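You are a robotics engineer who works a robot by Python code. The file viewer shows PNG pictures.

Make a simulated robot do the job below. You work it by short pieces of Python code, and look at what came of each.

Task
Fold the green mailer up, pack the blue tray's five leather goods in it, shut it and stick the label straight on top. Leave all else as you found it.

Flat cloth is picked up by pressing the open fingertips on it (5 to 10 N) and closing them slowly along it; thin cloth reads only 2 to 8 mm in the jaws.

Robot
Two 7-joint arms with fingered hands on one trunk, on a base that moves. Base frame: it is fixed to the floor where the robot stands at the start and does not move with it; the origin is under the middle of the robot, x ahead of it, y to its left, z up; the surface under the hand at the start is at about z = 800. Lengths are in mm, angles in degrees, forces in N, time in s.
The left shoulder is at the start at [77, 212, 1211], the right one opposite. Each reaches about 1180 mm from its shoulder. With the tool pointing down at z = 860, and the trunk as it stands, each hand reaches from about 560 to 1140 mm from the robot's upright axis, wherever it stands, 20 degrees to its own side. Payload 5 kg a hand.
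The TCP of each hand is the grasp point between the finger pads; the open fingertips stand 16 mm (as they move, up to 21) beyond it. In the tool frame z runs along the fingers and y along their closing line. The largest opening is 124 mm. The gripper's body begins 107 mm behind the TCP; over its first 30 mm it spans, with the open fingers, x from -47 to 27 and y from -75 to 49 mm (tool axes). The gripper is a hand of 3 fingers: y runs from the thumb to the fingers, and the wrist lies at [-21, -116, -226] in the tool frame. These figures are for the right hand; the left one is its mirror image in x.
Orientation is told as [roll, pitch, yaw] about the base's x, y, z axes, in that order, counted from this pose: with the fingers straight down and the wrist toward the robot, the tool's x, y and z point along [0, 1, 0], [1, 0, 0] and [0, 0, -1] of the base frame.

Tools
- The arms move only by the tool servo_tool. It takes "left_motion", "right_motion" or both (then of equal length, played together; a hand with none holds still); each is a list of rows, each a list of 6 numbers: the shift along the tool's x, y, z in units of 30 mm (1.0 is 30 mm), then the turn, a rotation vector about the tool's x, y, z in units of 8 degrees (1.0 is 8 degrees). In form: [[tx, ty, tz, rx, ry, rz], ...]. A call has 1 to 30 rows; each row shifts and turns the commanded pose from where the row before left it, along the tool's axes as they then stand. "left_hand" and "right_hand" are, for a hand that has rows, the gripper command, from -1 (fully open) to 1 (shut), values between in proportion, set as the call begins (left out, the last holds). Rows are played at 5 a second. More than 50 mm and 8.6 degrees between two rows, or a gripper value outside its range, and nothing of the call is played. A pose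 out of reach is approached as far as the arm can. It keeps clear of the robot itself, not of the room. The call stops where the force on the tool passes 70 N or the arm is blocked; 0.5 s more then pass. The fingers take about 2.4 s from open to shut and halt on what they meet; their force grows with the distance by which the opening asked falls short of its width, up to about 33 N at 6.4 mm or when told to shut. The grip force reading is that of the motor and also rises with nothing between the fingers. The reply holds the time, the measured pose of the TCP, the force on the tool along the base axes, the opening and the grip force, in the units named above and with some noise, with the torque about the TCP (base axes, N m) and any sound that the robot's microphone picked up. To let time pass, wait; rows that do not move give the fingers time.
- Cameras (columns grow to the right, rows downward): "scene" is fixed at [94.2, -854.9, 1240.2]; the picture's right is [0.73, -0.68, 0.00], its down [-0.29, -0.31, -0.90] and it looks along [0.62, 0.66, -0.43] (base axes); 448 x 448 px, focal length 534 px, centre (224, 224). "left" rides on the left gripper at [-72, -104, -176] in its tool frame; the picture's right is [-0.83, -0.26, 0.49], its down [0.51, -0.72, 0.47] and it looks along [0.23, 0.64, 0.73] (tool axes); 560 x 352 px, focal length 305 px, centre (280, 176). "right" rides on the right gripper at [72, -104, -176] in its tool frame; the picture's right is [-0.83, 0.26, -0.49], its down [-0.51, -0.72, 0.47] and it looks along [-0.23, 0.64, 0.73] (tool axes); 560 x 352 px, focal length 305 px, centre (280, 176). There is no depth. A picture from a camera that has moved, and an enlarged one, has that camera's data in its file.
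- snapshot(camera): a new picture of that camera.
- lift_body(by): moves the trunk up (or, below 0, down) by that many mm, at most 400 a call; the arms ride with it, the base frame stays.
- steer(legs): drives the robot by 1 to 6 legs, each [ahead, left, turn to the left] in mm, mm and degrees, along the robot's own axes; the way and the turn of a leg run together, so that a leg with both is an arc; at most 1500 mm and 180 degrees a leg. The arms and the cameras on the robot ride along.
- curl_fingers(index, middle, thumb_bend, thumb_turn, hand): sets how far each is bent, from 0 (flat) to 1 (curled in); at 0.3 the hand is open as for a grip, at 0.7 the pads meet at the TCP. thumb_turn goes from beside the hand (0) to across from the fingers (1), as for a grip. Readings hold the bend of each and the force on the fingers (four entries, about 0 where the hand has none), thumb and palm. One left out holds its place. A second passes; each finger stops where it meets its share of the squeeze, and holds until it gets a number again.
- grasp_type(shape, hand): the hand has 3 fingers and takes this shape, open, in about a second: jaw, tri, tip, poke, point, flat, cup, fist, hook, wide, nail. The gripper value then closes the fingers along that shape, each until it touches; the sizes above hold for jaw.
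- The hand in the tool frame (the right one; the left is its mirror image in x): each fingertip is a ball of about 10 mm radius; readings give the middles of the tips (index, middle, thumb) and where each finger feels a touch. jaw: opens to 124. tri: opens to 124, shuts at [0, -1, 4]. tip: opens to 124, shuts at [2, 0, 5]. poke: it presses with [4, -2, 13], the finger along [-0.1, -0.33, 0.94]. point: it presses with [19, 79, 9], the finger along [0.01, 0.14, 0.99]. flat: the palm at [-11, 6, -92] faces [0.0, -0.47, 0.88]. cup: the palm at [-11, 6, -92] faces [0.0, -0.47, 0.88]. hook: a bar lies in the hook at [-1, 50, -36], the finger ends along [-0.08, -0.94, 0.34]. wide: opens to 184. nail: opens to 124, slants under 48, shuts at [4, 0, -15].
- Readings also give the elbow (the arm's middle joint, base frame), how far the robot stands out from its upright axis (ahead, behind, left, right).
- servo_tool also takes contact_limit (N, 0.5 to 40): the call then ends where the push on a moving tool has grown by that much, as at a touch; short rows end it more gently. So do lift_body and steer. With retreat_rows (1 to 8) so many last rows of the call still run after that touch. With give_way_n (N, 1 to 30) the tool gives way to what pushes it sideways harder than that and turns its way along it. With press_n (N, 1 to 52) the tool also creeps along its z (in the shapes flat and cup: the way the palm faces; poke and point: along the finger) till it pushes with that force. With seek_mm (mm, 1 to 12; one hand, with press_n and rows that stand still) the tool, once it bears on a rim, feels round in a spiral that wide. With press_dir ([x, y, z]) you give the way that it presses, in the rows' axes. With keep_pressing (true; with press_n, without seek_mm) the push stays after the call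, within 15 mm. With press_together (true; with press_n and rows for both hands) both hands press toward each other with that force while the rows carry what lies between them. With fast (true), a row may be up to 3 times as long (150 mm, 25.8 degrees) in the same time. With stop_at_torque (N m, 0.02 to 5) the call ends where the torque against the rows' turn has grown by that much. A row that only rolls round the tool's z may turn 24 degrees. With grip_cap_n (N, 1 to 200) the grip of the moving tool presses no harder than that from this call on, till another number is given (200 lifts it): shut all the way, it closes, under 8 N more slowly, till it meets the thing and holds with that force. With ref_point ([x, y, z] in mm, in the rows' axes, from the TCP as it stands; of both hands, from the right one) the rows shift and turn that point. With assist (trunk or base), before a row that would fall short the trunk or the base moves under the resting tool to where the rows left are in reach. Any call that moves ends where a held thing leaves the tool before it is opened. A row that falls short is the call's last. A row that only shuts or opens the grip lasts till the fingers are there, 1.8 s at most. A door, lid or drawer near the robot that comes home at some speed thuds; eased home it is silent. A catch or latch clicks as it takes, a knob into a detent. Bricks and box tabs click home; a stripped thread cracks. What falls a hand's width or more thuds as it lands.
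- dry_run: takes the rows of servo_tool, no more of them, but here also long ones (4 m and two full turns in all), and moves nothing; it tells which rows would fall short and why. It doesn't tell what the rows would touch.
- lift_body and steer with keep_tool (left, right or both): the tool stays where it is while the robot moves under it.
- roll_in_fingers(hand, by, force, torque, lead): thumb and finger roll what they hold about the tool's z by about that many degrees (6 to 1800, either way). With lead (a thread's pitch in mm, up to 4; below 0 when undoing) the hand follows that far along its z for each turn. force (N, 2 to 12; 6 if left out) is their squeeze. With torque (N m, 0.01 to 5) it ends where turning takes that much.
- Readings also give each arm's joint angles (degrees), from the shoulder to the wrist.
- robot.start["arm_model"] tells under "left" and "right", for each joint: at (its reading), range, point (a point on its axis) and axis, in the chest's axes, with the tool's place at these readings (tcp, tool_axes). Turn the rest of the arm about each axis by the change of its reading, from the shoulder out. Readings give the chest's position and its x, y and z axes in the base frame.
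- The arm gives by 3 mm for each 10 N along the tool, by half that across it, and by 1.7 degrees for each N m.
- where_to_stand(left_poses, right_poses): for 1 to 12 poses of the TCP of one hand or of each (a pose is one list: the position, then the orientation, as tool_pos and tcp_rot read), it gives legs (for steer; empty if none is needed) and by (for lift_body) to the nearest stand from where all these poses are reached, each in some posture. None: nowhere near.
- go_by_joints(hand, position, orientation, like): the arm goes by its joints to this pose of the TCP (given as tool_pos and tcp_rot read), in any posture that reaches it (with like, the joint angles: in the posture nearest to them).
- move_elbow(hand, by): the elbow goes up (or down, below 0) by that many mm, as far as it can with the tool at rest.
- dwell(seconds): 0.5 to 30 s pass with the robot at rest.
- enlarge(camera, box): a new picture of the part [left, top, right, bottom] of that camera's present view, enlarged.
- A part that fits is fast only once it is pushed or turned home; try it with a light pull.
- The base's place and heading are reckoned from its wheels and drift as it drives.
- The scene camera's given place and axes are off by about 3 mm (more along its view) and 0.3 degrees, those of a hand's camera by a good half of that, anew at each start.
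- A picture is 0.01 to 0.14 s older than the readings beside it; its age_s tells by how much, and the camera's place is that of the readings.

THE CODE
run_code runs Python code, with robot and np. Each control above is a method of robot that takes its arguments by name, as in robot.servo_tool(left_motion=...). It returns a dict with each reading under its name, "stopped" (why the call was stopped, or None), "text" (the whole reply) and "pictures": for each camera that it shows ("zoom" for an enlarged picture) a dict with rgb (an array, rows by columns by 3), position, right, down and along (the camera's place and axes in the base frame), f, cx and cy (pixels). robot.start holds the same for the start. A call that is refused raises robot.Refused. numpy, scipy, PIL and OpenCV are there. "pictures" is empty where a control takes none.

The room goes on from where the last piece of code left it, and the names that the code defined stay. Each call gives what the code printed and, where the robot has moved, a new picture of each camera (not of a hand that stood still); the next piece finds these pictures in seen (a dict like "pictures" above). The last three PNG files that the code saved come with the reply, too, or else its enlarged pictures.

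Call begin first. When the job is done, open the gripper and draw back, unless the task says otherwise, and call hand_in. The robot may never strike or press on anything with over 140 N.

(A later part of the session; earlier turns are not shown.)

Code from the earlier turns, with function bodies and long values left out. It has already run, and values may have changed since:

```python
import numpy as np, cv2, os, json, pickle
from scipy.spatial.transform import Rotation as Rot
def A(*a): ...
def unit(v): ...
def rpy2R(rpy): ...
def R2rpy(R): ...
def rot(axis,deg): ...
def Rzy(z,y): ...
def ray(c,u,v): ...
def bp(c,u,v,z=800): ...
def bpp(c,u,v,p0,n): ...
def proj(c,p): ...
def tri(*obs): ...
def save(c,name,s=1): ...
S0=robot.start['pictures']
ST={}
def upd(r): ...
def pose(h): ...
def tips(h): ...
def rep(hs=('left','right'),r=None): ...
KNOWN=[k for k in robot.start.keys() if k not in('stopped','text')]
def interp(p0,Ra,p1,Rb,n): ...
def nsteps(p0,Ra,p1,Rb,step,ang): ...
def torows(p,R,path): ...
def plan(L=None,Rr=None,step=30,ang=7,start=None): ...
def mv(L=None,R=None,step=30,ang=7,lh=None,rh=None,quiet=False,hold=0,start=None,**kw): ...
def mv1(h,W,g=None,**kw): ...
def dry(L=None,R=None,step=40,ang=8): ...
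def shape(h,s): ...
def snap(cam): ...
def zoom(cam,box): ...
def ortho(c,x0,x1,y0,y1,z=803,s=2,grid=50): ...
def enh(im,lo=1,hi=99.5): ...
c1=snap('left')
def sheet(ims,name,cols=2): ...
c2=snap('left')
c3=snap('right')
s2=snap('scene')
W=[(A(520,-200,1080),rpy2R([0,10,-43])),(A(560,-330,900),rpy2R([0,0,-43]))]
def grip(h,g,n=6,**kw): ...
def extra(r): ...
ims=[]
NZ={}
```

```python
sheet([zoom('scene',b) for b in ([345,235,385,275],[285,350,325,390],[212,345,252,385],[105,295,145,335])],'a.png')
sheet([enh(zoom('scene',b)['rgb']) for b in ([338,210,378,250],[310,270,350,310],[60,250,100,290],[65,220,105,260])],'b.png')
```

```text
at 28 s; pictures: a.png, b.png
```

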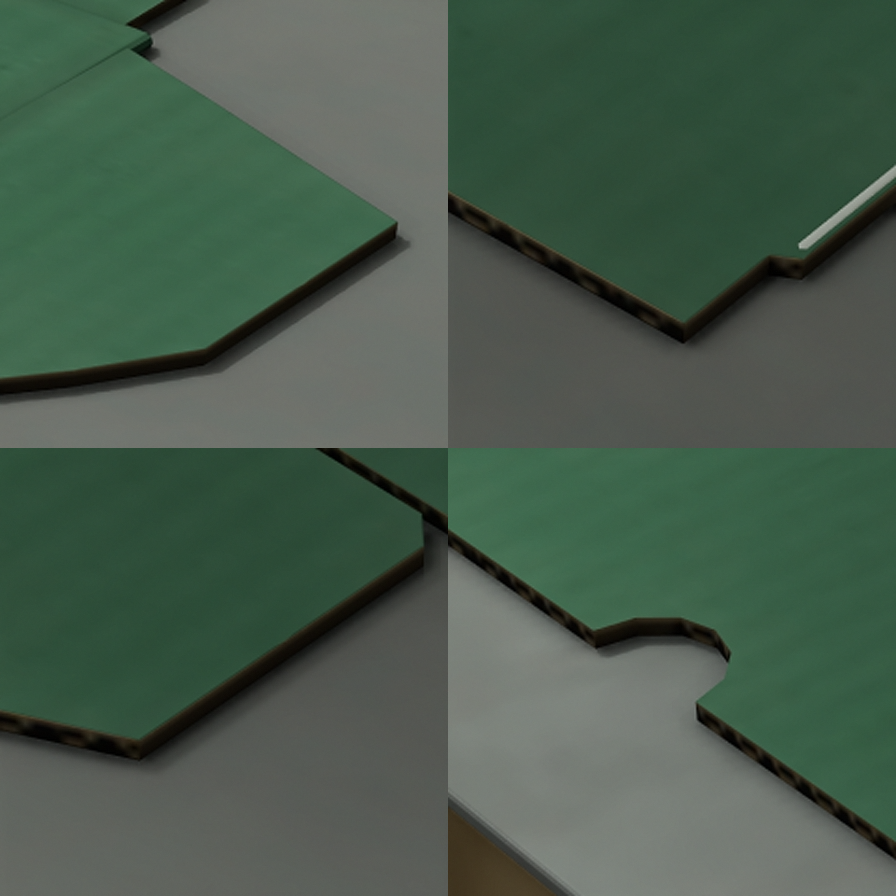

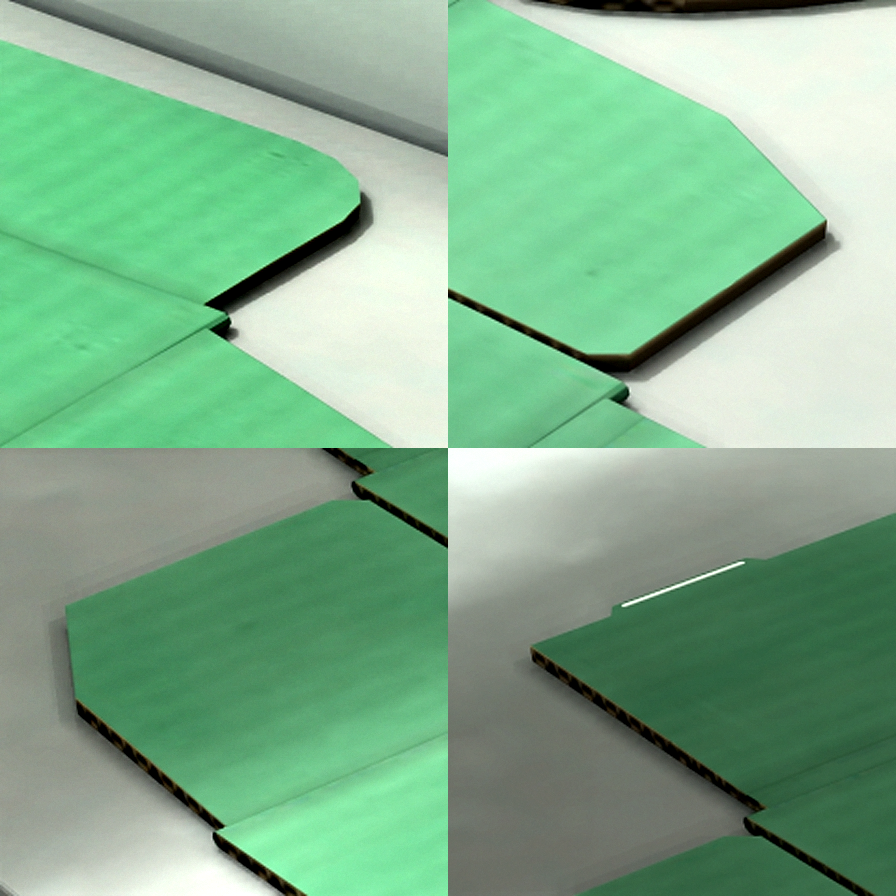

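```python
shape('left','point')
W=[(A(520,-100,1080),rpy2R([0,10,-20])),(A(480,400,1150),rpy2R([0,40,20])),(A(200,620,1200),rpy2R([0,50,40]))]
dry(L=W)
W2=[(A(300,-750,1150),rpy2R([0,55,-20]))]
dry(R=W2)
W2=[(A(300,-750,1150),rpy2R([0,45,0]))]
dry(R=W2)
```

```text
every row is in reach
left fingertips at the last pose, as now bent (base frame): [[250.0, 642.0, 1134.0], [223.0, 663.0, 1244.0], [250.0, 636.0, 1185.0]]
every row is in reach
right fingertips at the last pose, as now bent (base frame): [[339.0, -754.0, 1087.0], [330.0, -777.0, 1086.0], [260.0, -735.0, 1205.0]]
every row is in reach
right fingertips at the last pose, as now bent (base frame): [[348.0, -740.0, 1095.0], [348.0, -765.0, 1093.0], [248.0, -750.0, 1197.0]]
at 29 s; pictures: scene, left
```

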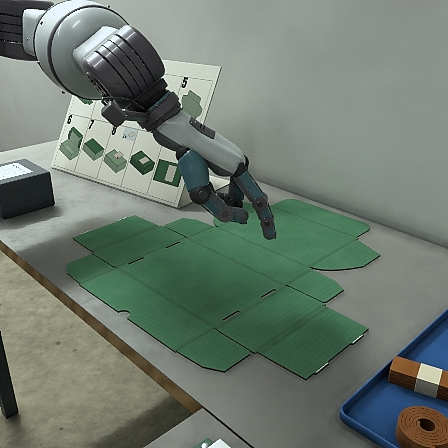

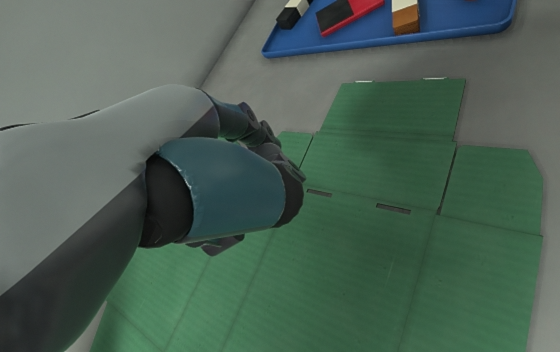

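```python
W=[(A(520,-250,1100),rpy2R([0,10,-70])),(A(420,-230,1130),rpy2R([0,10,-115]))]
dry(L=W)
r=mv(L=W,step=40)
print(ST['left_elbow'],ST['left_joint angles'],ST['chest position'])
c4=snap('left'); save(c4,'a.png',2); save(ortho(c4,-500,600,-1100,100,z=800,s=0.8,grid=100),'b.png')
```

```text
every row is in reach
left fingertips at the last pose, as now bent (base frame): [[369.0, -291.0, 1117.0], [431.0, -236.0, 1197.0], [379.0, -257.0, 1154.0]]
left p [ 418.1 -227.7 1128.1] rpy [   0.1    9.9 -115.1] F [-0.3 -0.6  0.5] gap 0.2 ff [0.0, 0.0, 0.0, 0.1, 0.0, 0.1]
[553.2, 248.9, 1243.1] [121.6, 8.3, -71.9, 113.0, 103.7, -79.1, -8.6] [58.9, -1.7, 1221.6]
at 32 s; pictures: scene, left, a.png, b.png
```

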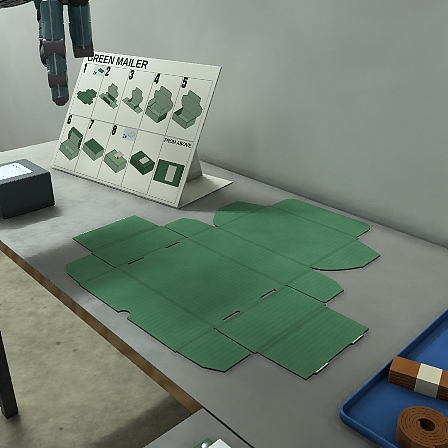

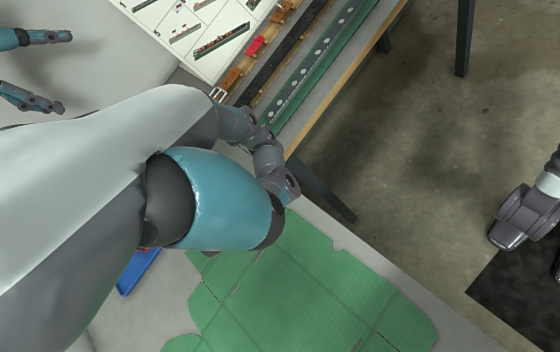

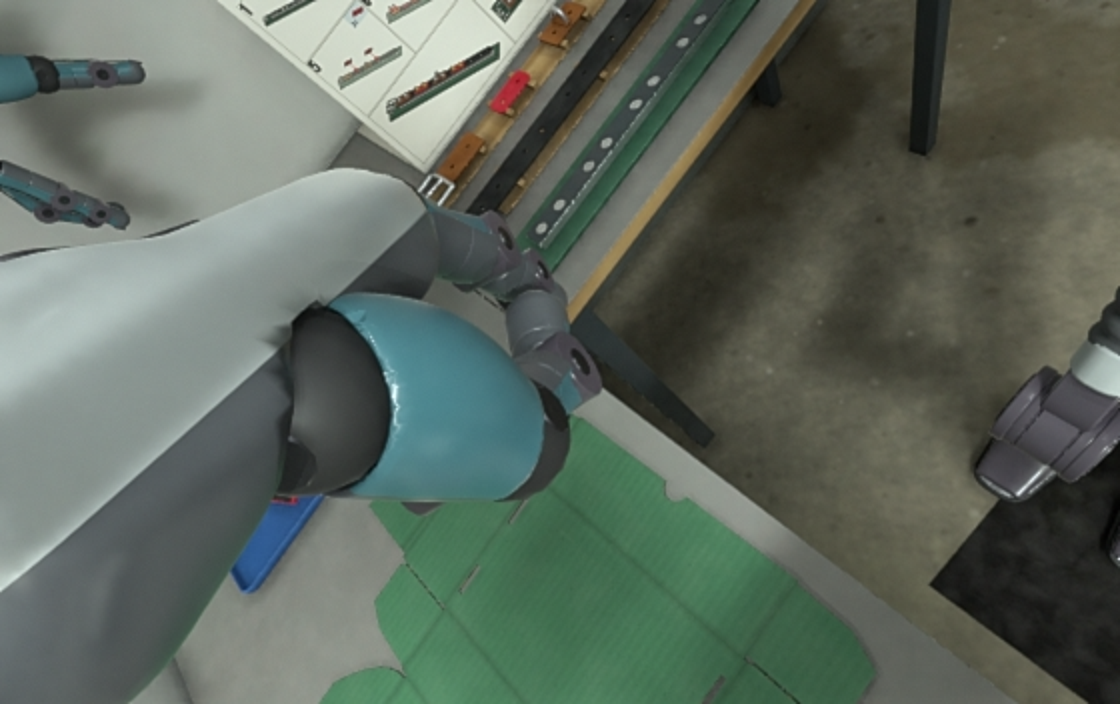

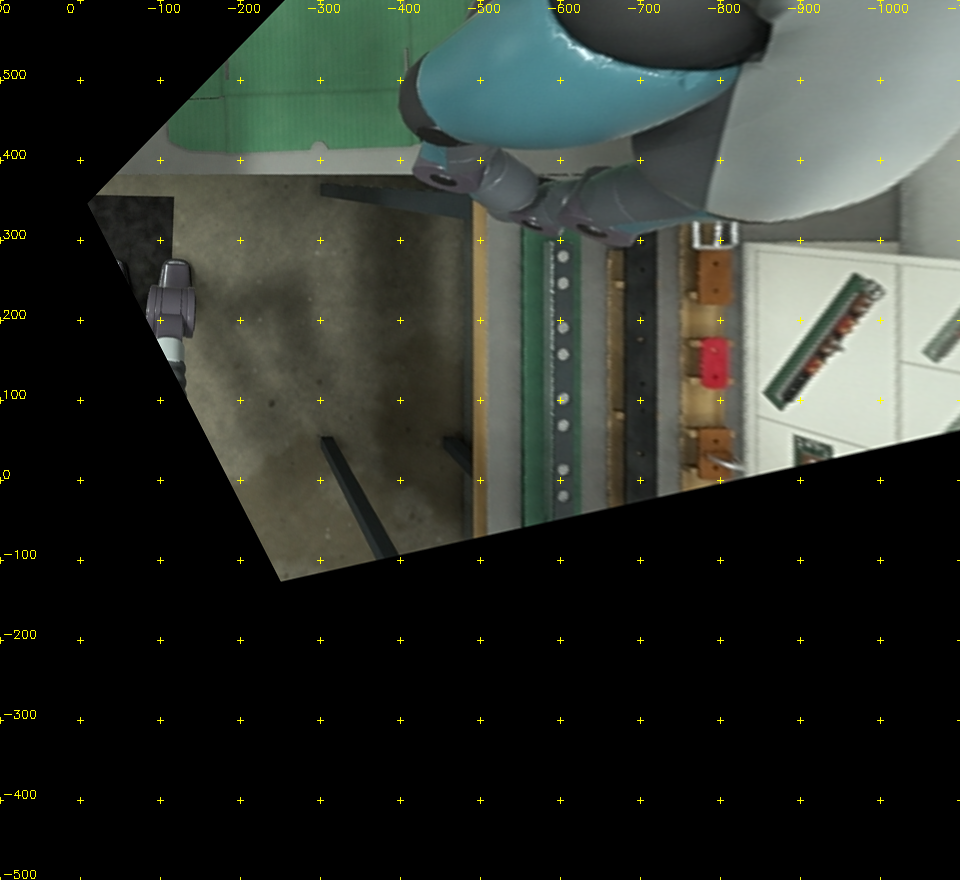

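```python
W=[(A(430,-260,1130),rpy2R([0,-10,-150]))]
dry(L=W)
r=mv(L=W,step=40)
print(ST['left_elbow'],ST['left_joint angles'],ST['chest position'])
c4=snap('left'); save(c4,'a.png',2); save(ortho(c4,-1500,600,-1100,600,z=0,s=0.45,grid=200),'b.png')
```

```text
every row is in reach
left fingertips at the last pose, as now bent (base frame): [[357.0, -282.0, 1144.0], [456.0, -260.0, 1197.0], [394.0, -255.0, 1170.0]]
left p [ 431.2 -260.4 1130. ] rpy [   0.5  -10.2 -149.7] F [ 0.5  0.3 -1.8] gap 0.2 ff [0.1, 0.0, 0.1, 0.1, 0.0, 0.0]
[548.4, 199.9, 1137.7] [108.6, 2.3, -63.9, 98.5, 120.5, -87.3, -49.4] [61.5, -0.4, 1221.7]
at 34 s; pictures: scene, left, a.png, b.png
```

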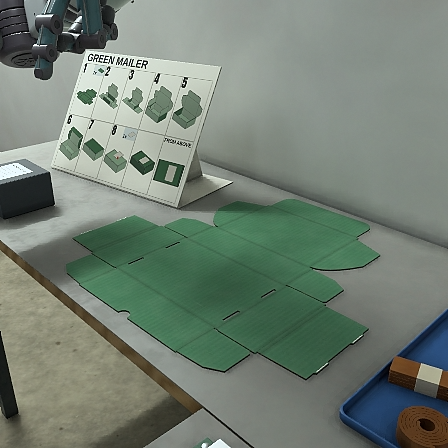

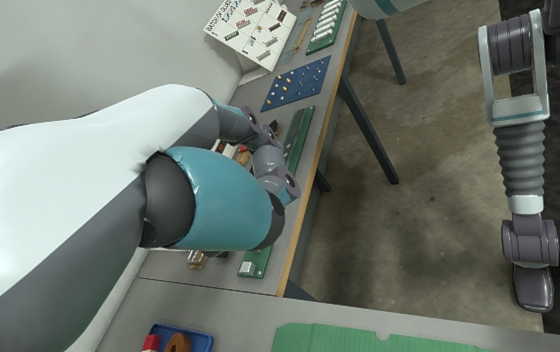

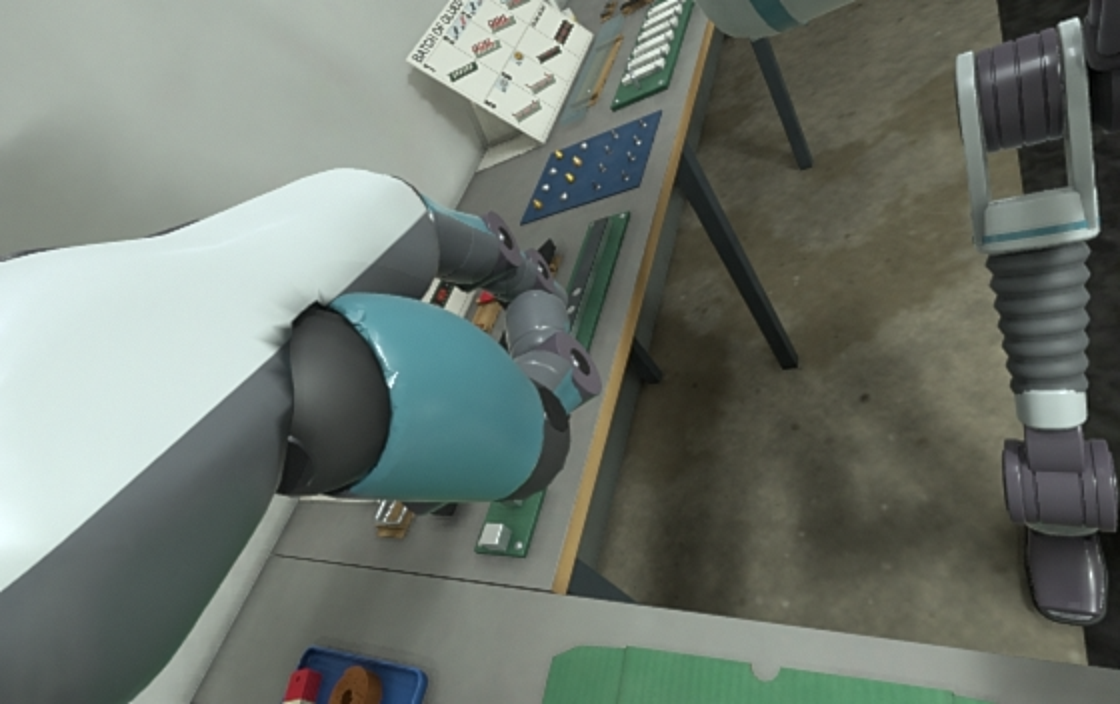

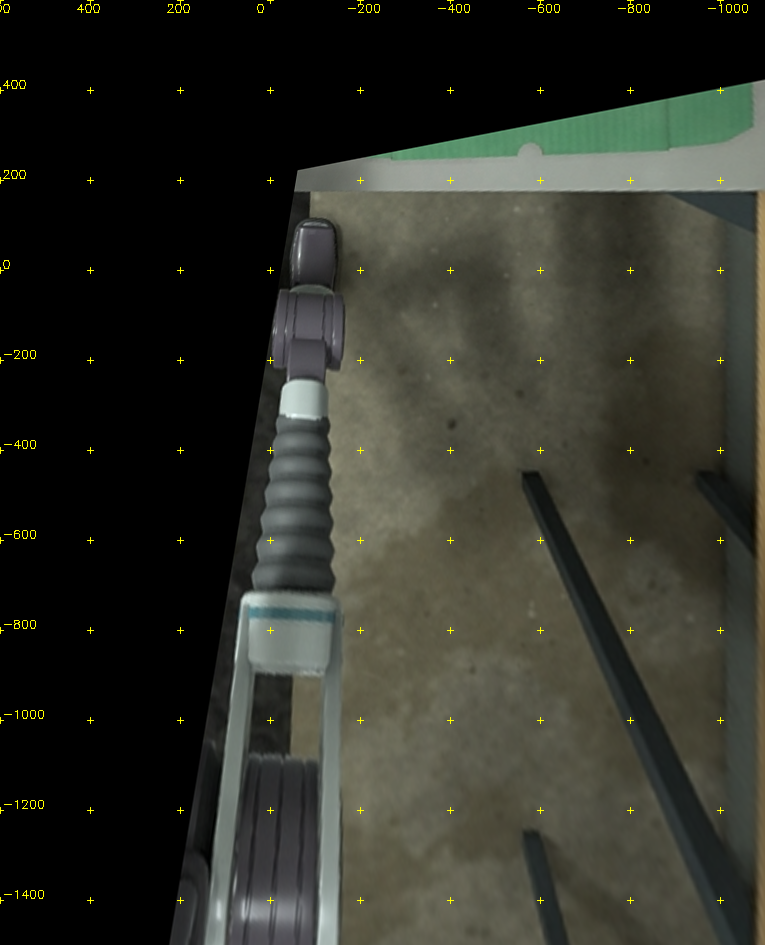

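```python
W=[(A(520,-200,1130),rpy2R([0,0,-80])),(A(680,150,1120),rpy2R([0,0,-20]))]
WR=[(A(560,-650,1080),rpy2R([0,10,0])),(A(700,-380,1060),rpy2R([0,0,20]))]
dry(L=W); dry(R=WR)
r=mv(L=W,step=40)
r=mv(R=WR,step=40)
for h in('left','right'): print(ST[h+'_elbow'],ST[h+'_joint angles'])
print(ST['stands out'],ST['robot x, y, heading'])
```

```text
every row is in reach
left fingertips at the last pose, as now bent (base frame): [[747.0, 106.0, 1122.0], [677.0, 165.0, 1191.0], [708.0, 116.0, 1155.0]]
every row is in reach
right fingertips at the last pose, as now bent (base frame): [[763.0, -346.0, 1056.0], [772.0, -369.0, 1055.0], [632.0, -403.0, 1058.0]]
left p [ 682.2  151.2 1121.3] rpy [  0.2   0.4 -20.1] F [ 1.1  0.5 -0.1] gap 0.2 ff [0.0, 0.0, 0.0, 0.0, 0.1, 0.1]
right p [ 699.  -377.2 1057.7] rpy [ 0.  -0.2 20.2] F [-0.8 -0.2  0. ] gap 123.7 ff [0.1, 0.0, 0.0, 0.0, 0.0, 0.0]
[380.0, 584.1, 1233.8] [119.8, 55.1, -73.6, 120.2, 73.0, -78.7, 45.3]
[263.2, -474.0, 1570.0] [6.2, 147.0, -6.0, 112.6, -5.7, 10.5, 138.3]
[797.0, 267.0, 669.0, 569.0] [2.4, -0.8, -0.1]
at 42 s; pictures: scene, right, left
```

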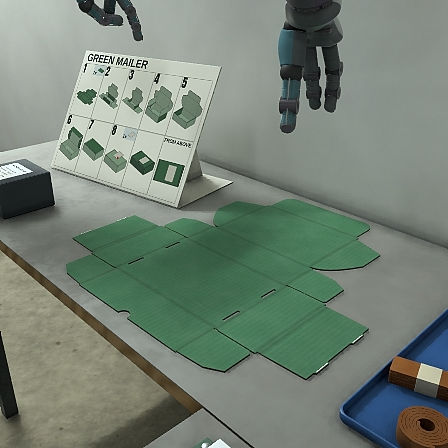

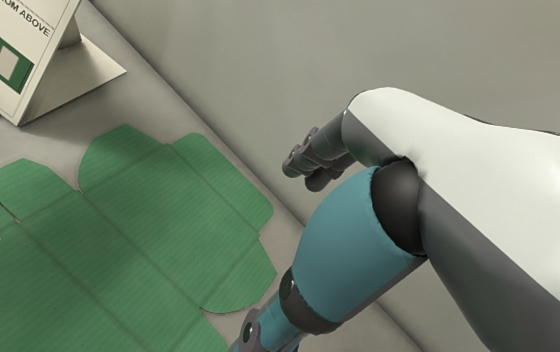

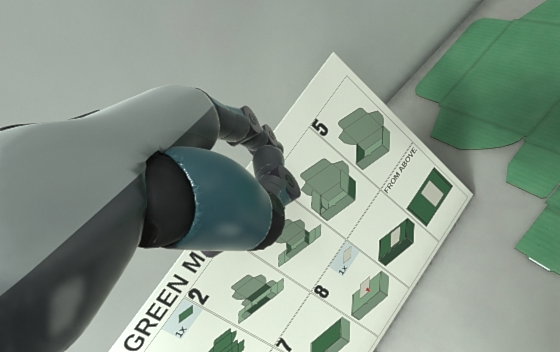

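```python
zc=zoom('left',[370,130,490,250]); zc2=zoom('left',[280,70,480,330])
sheet([zc,zc2],'a.png',cols=1)
sc=snap('scene'); cl=snap('left')
print(tri((sc,85.5,51),(c2,47,59)), tri((sc,221,66.5),(cl,333,52)), tri((sc,177,207),(cl,472,196)))
r=upd(robot.steer(legs=[[-180,-170,0]])); extra(r); rep()
print(ST['stands out'],ST['robot x, y, heading'],ST['chest position'])
```

```text
(array([ 777.9,  377.6, 1065.9]), [0.4, 0.4]) (array([ 850.1,  -34.2, 1067.2]), [0.6, 0.6]) (array([703.6, -57.7, 807. ]), [2.0, 2.0])
left p [ 507.2  -27.8 1120.6] rpy [  0.5   0.4 -20.7] F [ 0.4 -0.3  0.1] gap 0.2 ff [0.0, 0.0, 0.0, 0.0, 0.1, 0.0]
right p [ 518.8 -556.5 1057.1] rpy [ 0.1 -0.3 19.6] F [ 0.1  0.  -0.1] gap 123.7 ff [0.0, 0.0, 0.0, 0.0, 0.0, 0.0]
[798.0, 267.0, 669.0, 569.0] [-175.7, -171.3, -0.3] [-116.5, -171.5, 1227.0]
at 45 s; pictures: scene, right, left, a.png
```

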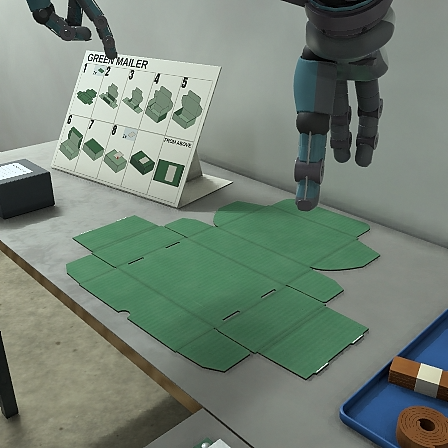

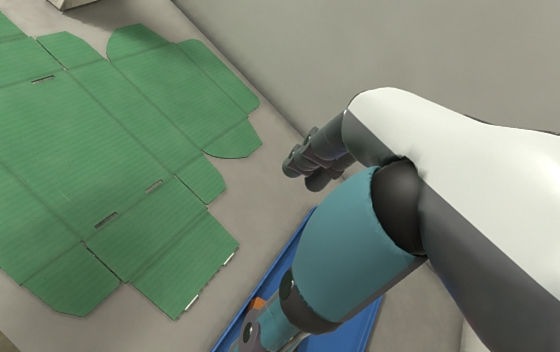

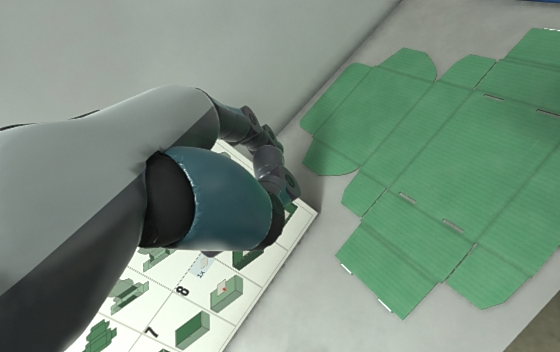

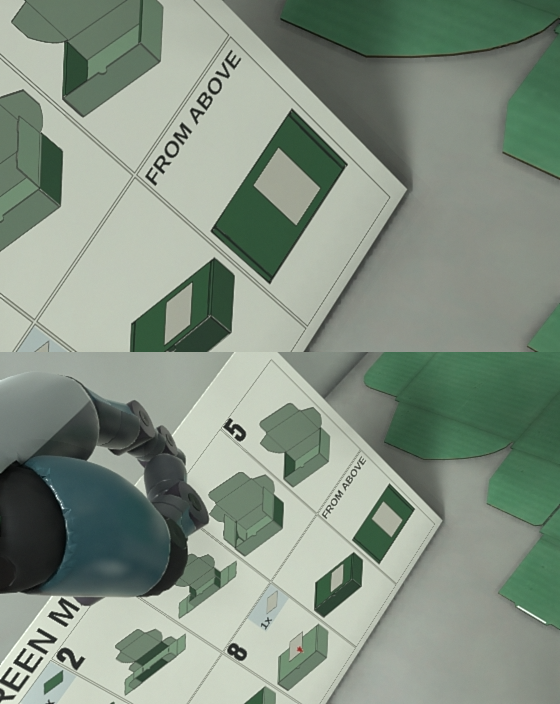

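```python
lib4=r'''
AM=robot.start['arm_model']
def fk(h,q,chest=None):
    m=AM[h]; cp,ca=chest if chest else (np.array(ST['chest position']),np.array(ST['chest axes']).T)
    Rm=np.eye(3); t=np.zeros(3); pts=[]; axs=[]
    for i in range(7):
        pi=Rm@np.array(m['point'][i])+t; ai=Rm@unit(m['axis'][i]); pts.append(pi); axs.append(ai)
        th=np.radians(q[i]-m['at'][i]); K=np.array([[0,-ai[2],ai[1]],[ai[2],0,-ai[0]],[-ai[1],ai[0],0]])
        Q=np.eye(3)+np.sin(th)*K+(1-np.cos(th))*K@K
        Rm=Q@Rm; t=Q@(t-pi)+pi
    p=Rm@np.array(m['tcp'])+t; R=Rm@np.array(m['tool_axes']).T
    return cp+ca@p, ca@R, cp+np.array(pts)@ca.T, np.array(axs)@ca.T
def ik(h,p,R,q0,it=80,chest=None):
    q=np.array(q0,float); rg=np.array(AM[h]['range']); lo=rg[:,0]+3; hi=rg[:,1]-3
    for k in range(it):
        pc,Rc,pts,axs=fk(h,q,chest)
        U,_,Vt=np.linalg.svd(R@Rc.T)
        e=np.r_[(p-pc)/300,Rot.from_matrix(U@Vt).as_rotvec()]
        if np.linalg.norm(e)<2e-3: return q,True
        J=np.r_[np.cross(axs,pc-pts).T/300,axs.T]
        for _ in range(3):
            dq=J.T@np.linalg.solve(J@J.T+1e-3*np.eye(6),e)
            bad=((q<=lo)&(dq<0))|((q>=hi)&(dq>0))
            if not bad.any(): break
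            J[:,bad]=0
        dq=np.degrees(dq); dq*=min(1,15/max(1e-9,np.abs(dq).max()))
        q=np.clip(q+dq,lo,hi)
    return q,False
def iks(h,p,R,n=30,seed=0,chest=None):
    rs=np.random.RandomState(seed); rg=np.array(AM[h]['range']); out=[]
    for i in range(n):
        q,ok=ik(h,np.array(p,float),R,rg[:,0]+(rg[:,1]-rg[:,0])*(0.15+0.7*rs.rand(7)),chest=chest)
        if ok: out.append((np.minimum(q-rg[:,0],rg[:,1]-q).min(),q,fk(h,q,chest)[2][3]))
    return sorted(out,key=lambda t:-t[0])
'''
open('/workdir/lib4.py','w').write(lib4); exec(lib4)
for h in('left','right'):
    p,R,pts,_=fk(h,ST[h+'_joint angles']); print(p,R2rpy(R),pose(h)[0],pts[3],ST[h+'_elbow'])
for m,q,e in iks('right',A(520,-400,950),rpy2R([0,0,20]))[:12]: print(round(m),q,e)
cl=snap('left'); cr=snap('right'); sc=snap('scene')
save(ortho(cl,350,980,-600,20,s=1.6),'a.png'); save(ortho(cr,350,980,-600,20,s=1.6),'b.png')
```

```text
[ 508.   -28.  1120.9] [  0.3   0.4 -20.8] [ 507.2  -27.8 1120.6] [ 209.   409.5 1231.6] [204.7, 408.1, 1230.1]
[ 519.9 -556.2 1058.3] [ 0.  -0.4 19.5] [ 518.8 -556.5 1057.1] [  82.1 -649.6 1571.8] [81.3, -651.2, 1569.0]
25 [ 64.4  43.5 -24.3 119.4  49.1 -89.1  20.8] [ 129.5 -704.4  945.7]
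25 [ 66.7  46.8 -28.4 119.4  51.  -86.1  23.3] [ 128.6 -722.9  968.3]
25 [ 67.   47.2 -28.9 119.4  51.2 -85.7  23.6] [ 128.5 -724.9  971. ]
25 [ 68.5  48.9 -31.4 119.4  52.2 -84.   25. ] [ 128.2 -734.1  984.1]
25 [ 72.2  52.4 -37.1 119.4  54.1 -80.4  27.7] [ 127.9 -751.6 1012.5]
25 [ 71.   51.4 -35.2 119.4  53.5 -81.6  26.9] [ 128.  -746.5 1003.6]
25 [ 97.6  62.6 -70.  119.4  60.2 -65.2  38. ] [ 131.7 -795.2 1138.2]
25 [ 111.8   64.   -87.   119.4 -118.    59.1 -138.2] [ 135.1 -799.9 1189.5]
25 [-37.  120.4  55.1 119.4  64.5 -44.5  51.1] [ 146.9 -783.8 1307.8]
25 [ 108.9   63.9  -83.5  119.5 -118.4   60.3 -139. ] [ 134.1 -799.6 1179.2]
25 [ 67.6  48.  -30.  119.5  51.6 -85.   24.3] [ 128.2 -729.3  976.9]
19 [-23.2 128.   36.4 119.4  64.2 -34.   59.1] [ 158.2 -750.  1385.9]
at 45 s; pictures: a.png, b.png
```

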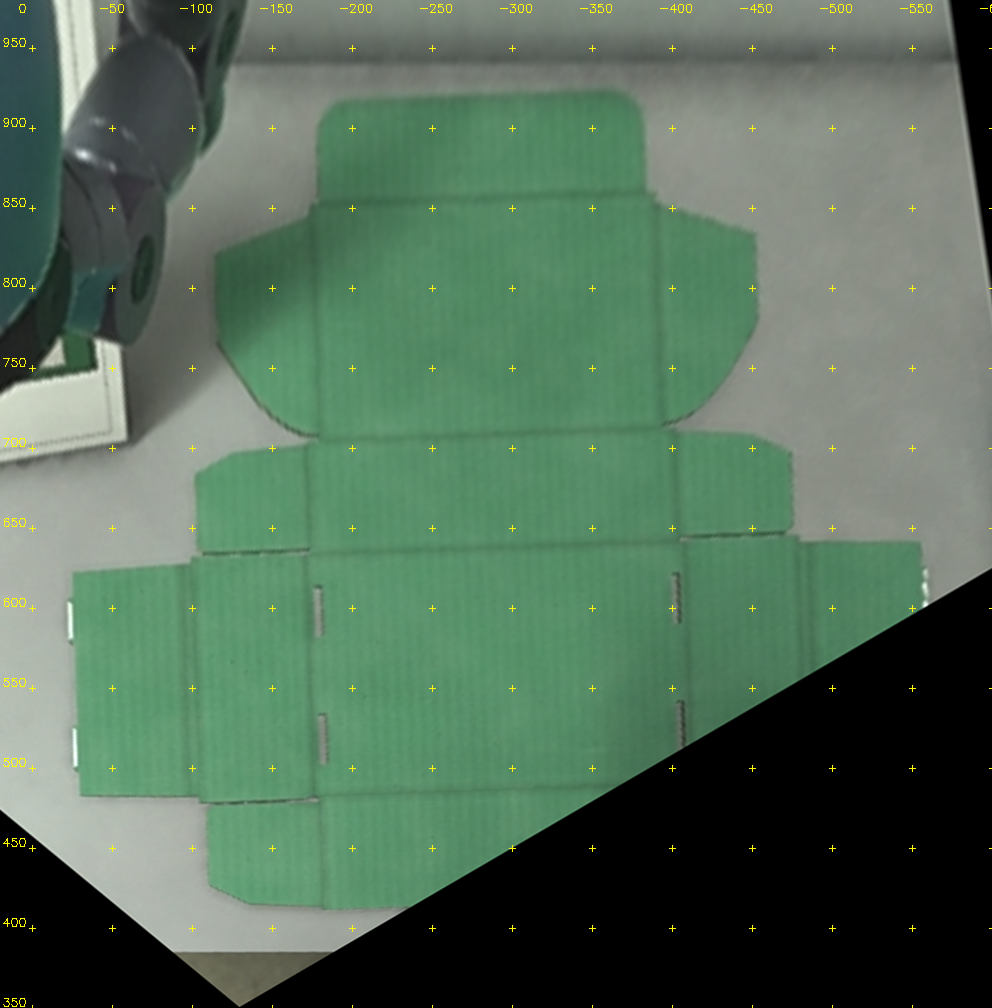

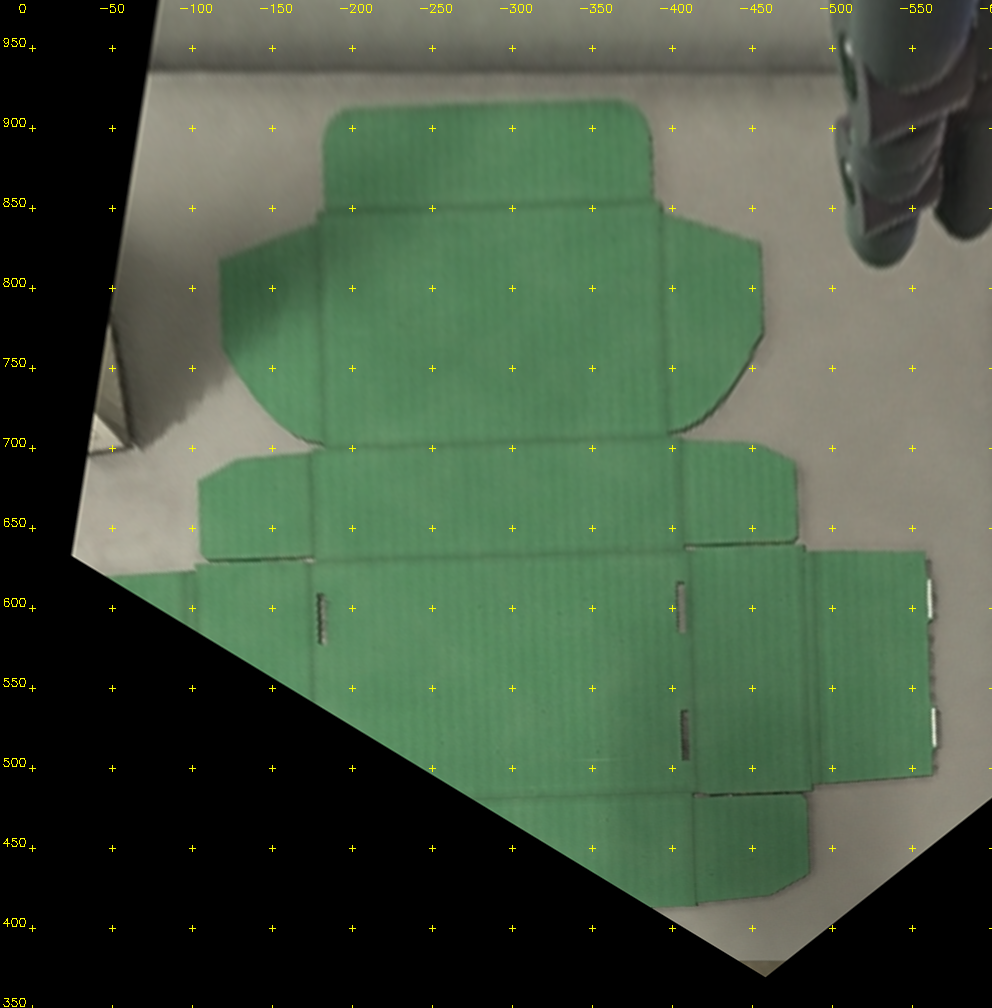

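```python
q,ok=ik('right',A(540,-450,1060),rpy2R([0,0,20]),[97.6,50,-70,115,60,-65,38]); print(q,ok,fk('right',q)[2][3])
r=upd(robot.go_by_joints(hand='right',position=[540,-450,1060],orientation=[0,0,20],like=[float(x) for x in q])); extra(r); rep()
for h in('left','right'): print(ST[h+'_elbow'],ST[h+'_joint angles'])
```

```text
[105.1  64.6 -64.4 114.6  72.6 -71.5  28.8] True [ 125.8 -803.9 1176.5]
left p [ 507.   -27.8 1120.8] rpy [  0.5   0.4 -20.7] F [ 0.7 -0.6 -0.1] gap 0.2 ff [0.0, 0.0, 0.1, 0.0, 0.0, 0.1]
right p [ 540.2 -450.1 1059.6] rpy [ 0.1 -0.1 20. ] F [0.8 0.3 0.7] gap 123.7 ff [0.0, 0.1, 0.0, 0.0, 0.1, 0.1]
[205.1, 408.4, 1231.3] [119.6, 55.1, -73.7, 120.2, 72.9, -78.6, 45.3]
[122.5, -804.2, 1175.5] [104.0, 64.2, -63.4, 114.3, 72.3, -71.8, 28.5]
at 52 s; pictures: scene, right
```

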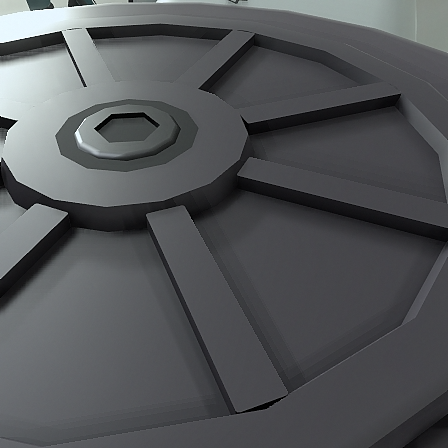

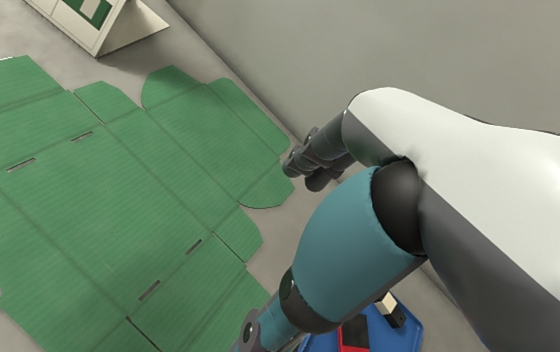

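```python
r=upd(robot.move_elbow(hand='right',by=300)); extra(r); rep('right')
print(r['text'][-400:])
for h in('left','right'): print(ST[h+'_elbow'],ST[h+'_joint angles'])
```

```text
>> right hand out of reach, approached as far as the arm can: row 1
right p [ 540.  -450.2 1059.5] rpy [ 0.2 -0.2 20. ] F [-1.1  0.6  0.7] gap 123.7 ff [0.0, 0.0, 0.0, 0.0, 0.1, 0.1]
145.7, 114.3, 89.0, -36.8, 35.5]
right_elbow: [105.9, -762.3, 1424.3]
right hand out of reach, approached as far as the arm can: row 1
trunk travel left (down, up): [-412.0, 152.0]
robot x, y, heading: [-175.7, -171.3, -0.3]
stands out: [819.0, 266.0, 669.0, 687.0]
chest position: [-119.2, -172.8, 1226.7]
chest axes: [[0.8763, -0.0091, -0.4817], [0.0105, 0.9999, 0.0003], [0.4817, -0.0053, 0.8763]]
[211.1, 405.7, 1233.8] [119.5, 55.1, -73.5, 120.2, 72.9, -78.7, 45.3]
[105.9, -762.3, 1424.3] [169.1, 54.5, -145.7, 114.3, 89.0, -36.8, 35.5]
at 55 s; pictures: scene
```

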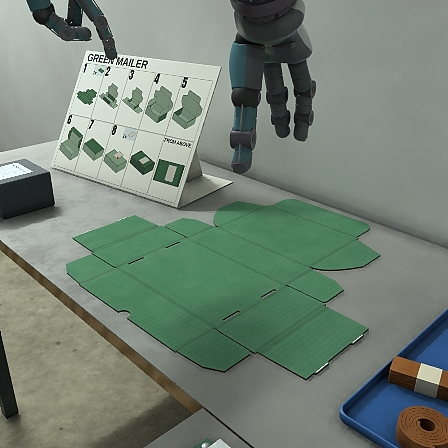

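```python
def tippose(h,P,R,i=0):
    return (np.array(P,float)-R@np.array(ST[h+'_fingertips'][i]),R)
VIEWS=[]
def addview(cam):
    c=snap(cam); c=dict(c); c['cam']=cam
    if cam!='scene': c['tp']=pose(cam)
    VIEWS.append(c); return c
for cam in('scene','left','right'): addview(cam)
Rl=rpy2R([0,0,-45])
r=mv(L=[(A(500,-120,1050),Rl)],step=40); addview('left')
r=mv(L=[tippose('left',A(560,-280,830),Rl)],step=40)
r=mv(L=[tippose('left',A(560,-280,800),Rl)],step=2,contact_limit=2)
print(tips('left'))
r=upd(robot.dwell(seconds=0.5)); extra(r); rep('left'); print(tips('left'))
u=proj(VIEWS[0],tips('left')[0]); z=zoom('scene',[u[0]-25,u[1]-30,u[0]+25,u[1]+20]); im=z['rgb'].copy(); t=tips('left')[0]; u=proj(z,t)
cv2.circle(im,(int(u[0]),int(u[1])),int(10*z['f']/np.linalg.norm(t-z['position'])),(255,0,0),1); save(im,'a.png')
print(r['text'])
```

```text
left p [ 498.9 -118.9 1053.3] rpy [  0.2  -0.3 -45. ] F [ 0.4 -0.2  0.1] gap 0.2 ff [0.0, 0.0, 0.1, 0.0, 0.0, 0.1]
left p [ 520.2 -213.   823.8] rpy [ -0.2   0.5 -44.9] F [-0.2 -0.9  0. ] gap 0.2 ff [0.1, 0.0, 0.0, 0.0, 0.1, 0.0]
  >> left_touch: [[-18.9, 76.7, 7.6], -, -] | stopped in row 11 (left hand): the force on the tool changed by as much as was asked; the commanded pose now lies on the row's line, as far along as the tool got
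left p [ 517.5 -212.6  811.4] rpy [ -0.2  -0.5 -44.9] F [-0.2  0.4  0.5] gap 0.2 ff [1.3, 0.1, 0.1, 0.0, 0.0, 0.0]
STOPPED: stopped in row 11 (left hand): the force on the tool changed by as much as was asked; the commanded pose now lies on the row's line, as far along as the tool got
[[ 559.5 -281.   811.7]
 [ 520.6 -196.4  880.5]
 [ 527.2 -253.9  844.9]]
  >> left_mean force: [0.04, 0.3, 1.0] | left_touch: [[-19.0, 78.5, 7.5], -, -] | right_mean force: [0.24, -0.1, 0.03]
left p [ 517.6 -212.7  811.5] rpy [ -0.1  -0.4 -44.9] F [ 0.8 -0.3  1.1] gap 119.2 ff [0.9, 0.0, 0.0, 0.0, 0.0, 0.0]
[[ 559.6 -281.1  811.7]
 [ 520.7 -196.7  880.6]
 [ 527.3 -254.1  844.9]]
time_s: 61.5
left_tool_pos: [517.6, -212.7, 811.5]
left_tcp_rot: [-0.1, -0.4, -44.9]
left_ft_force: [0.8, -0.3, 1.1]
left_mean force: [0.04, 0.3, 1.0]
left_moment: [-0.07, -0.06, 0.01]
left_finger_gap: 119.2
left_finger_force: 0.0
left_shape: point
left_bend: [0.28, 1.0, 1.0, 0.86]
left_finger forces: [0.9, 0.0, 0.0, 0.0, 0.0, 0.0]
left_fingertips: [[-18.8, 78.0, 0.4], [13.4, -8.6, -69.2], [-22.5, 36.3, -33.1]]
left_touch: [[-19.0, 78.5, 7.5], -, -]
left_joint angles: [97.3, 36.8, -84.9, 108.6, 51.4, -55.1, 33.4]
left_elbow: [281.2, 292.0, 1059.0]
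right_tool_pos: [539.5, -449.5, 1060.8]
right_tcp_rot: [0.1, -0.1, 20.0]
right_ft_force: [-0.1, -0.1, -0.4]
right_mean force: [0.24, -0.1, 0.03]
right_moment: [0.04, 0.0, -0.01]
right_finger_gap: 123.7
right_finger_force: 0.0
right_shape: jaw
right_bend: [0.3, 0.3, 0.3, 0.97]
right_finger forces: [0.1, 0.1, 0.0, 0.0, 0.0, 0.0]
right_fingertips: [[9.0, 70.7, 3.9], [-16.7, 71.8, 5.4], [0.5, -72.5, 2.3]]
right_joint angles: [169.4, 55.3, -144.4, 114.4, 89.3, -38.3, 35.0]
right_elbow: [100.2, -766.4, 1413.1]
trunk travel left (down, up): [-406.0, 157.0]
robot x, y, heading: [-175.7, -171.3, -0.3]
stands out: [819.0, 269.0, 547.0, 690.0]
chest position: [-116.9, -172.1, 1220.6]
chest axes: [[0.8724, -0.0091, -0.4888], [0.0105, 0.9999, 0.0001], [0.4888, -0.0052, 0.8724]]
at 62 s; pictures: scene, left, a.png
```

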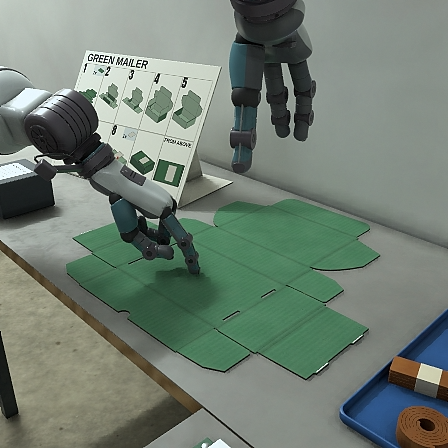

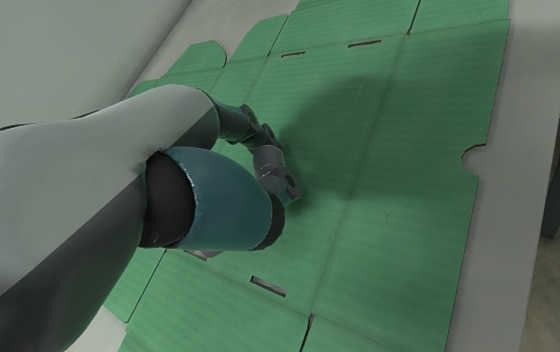

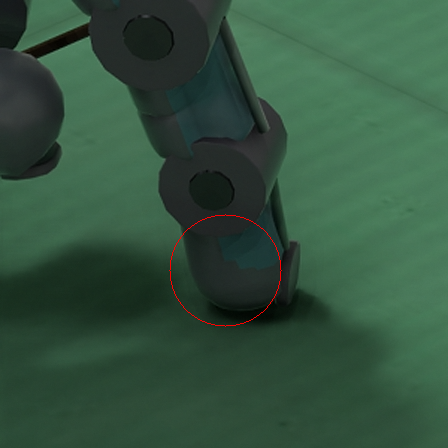

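```python
addview('left')
mv(L=[tippose('left',A(560,-280,900),Rl)],step=30,quiet=True); addview('left')
mv(L=[(A(560,-150,1080),rpy2R([0,25,0]))],step=40,quiet=True); addview('left')
mv(L=[(A(620,-160,1060),rpy2R([0,15,-90]))],step=40,quiet=True); addview('left')
mv(L=[(A(520,-50,1100),rpy2R([0,10,-30]))],step=40); addview('left')
mv(R=[(A(560,-430,1060),rpy2R([0,25,0]))],step=40); addview('right')
mv(R=[(A(600,-450,1000),rpy2R([0,10,60]))],step=40); addview('right')
mv(R=[(A(560,-400,950),rpy2R([0,0,35]))],step=40); addview('right')
mv(R=[(A(560,-560,1060),rpy2R([0,0,20]))],step=40); addview('right')
for h in('left','right'): print(ST[h+'_elbow'],ST[h+'_joint angles'])
SZ=[zoom('scene',b) for b in ([60,180,230,350],[210,180,390,360],[110,250,290,430],[215,250,385,420])]
o=None
for z in SZ:
    im=ortho(z,400,940,-580,0,s=2,grid=0)
    o=im if o is None else np.where((o.sum(2)==0)[...,None],im,o)
save(o,'a.png')
sheet([v for v in VIEWS[1:]],'b.png',cols=3)
```

```text
left p [ 517.3  -51.  1097.6] rpy [  0.1   9.6 -29.6] F [0.  0.7 0. ] gap 119.2 ff [0.0, 0.0, 0.0, 0.0, 0.0, 0.0]
right p [ 560.1 -430.6 1059.7] rpy [ 0.2 25.   0.2] F [-1.1  0.7 -0.1] gap 123.7 ff [0.1, 0.0, 0.0, 0.0, 0.0, 0.1]
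right p [ 599.5 -450.7 1001.1] rpy [-0.1 10.1 59.9] F [-0.7 -0.6  0.5] gap 123.7 ff [0.0, 0.0, 0.0, 0.0, 0.0, 0.0]
right p [ 559.7 -399.   948.9] rpy [ 0.   0.1 34.9] F [-0.3  0.   0.2] gap 123.7 ff [0.0, 0.0, 0.0, 0.1, 0.0, 0.0]
right p [ 562.1 -563.1 1057.8] rpy [-0.1  0.3 20.4] F [-0.6  0.4  0.3] gap 123.7 ff [0.1, 0.0, 0.0, 0.0, 0.1, 0.0]
[250.6, 368.9, 1207.0] [115.4, 48.0, -69.8, 111.9, 79.1, -84.7, 33.3]
[67.2, -827.1, 1282.8] [144.2, 71.1, -112.4, 105.4, 89.3, -53.6, 14.7]
at 76 s; pictures: scene, right, left, a.png, b.png
```

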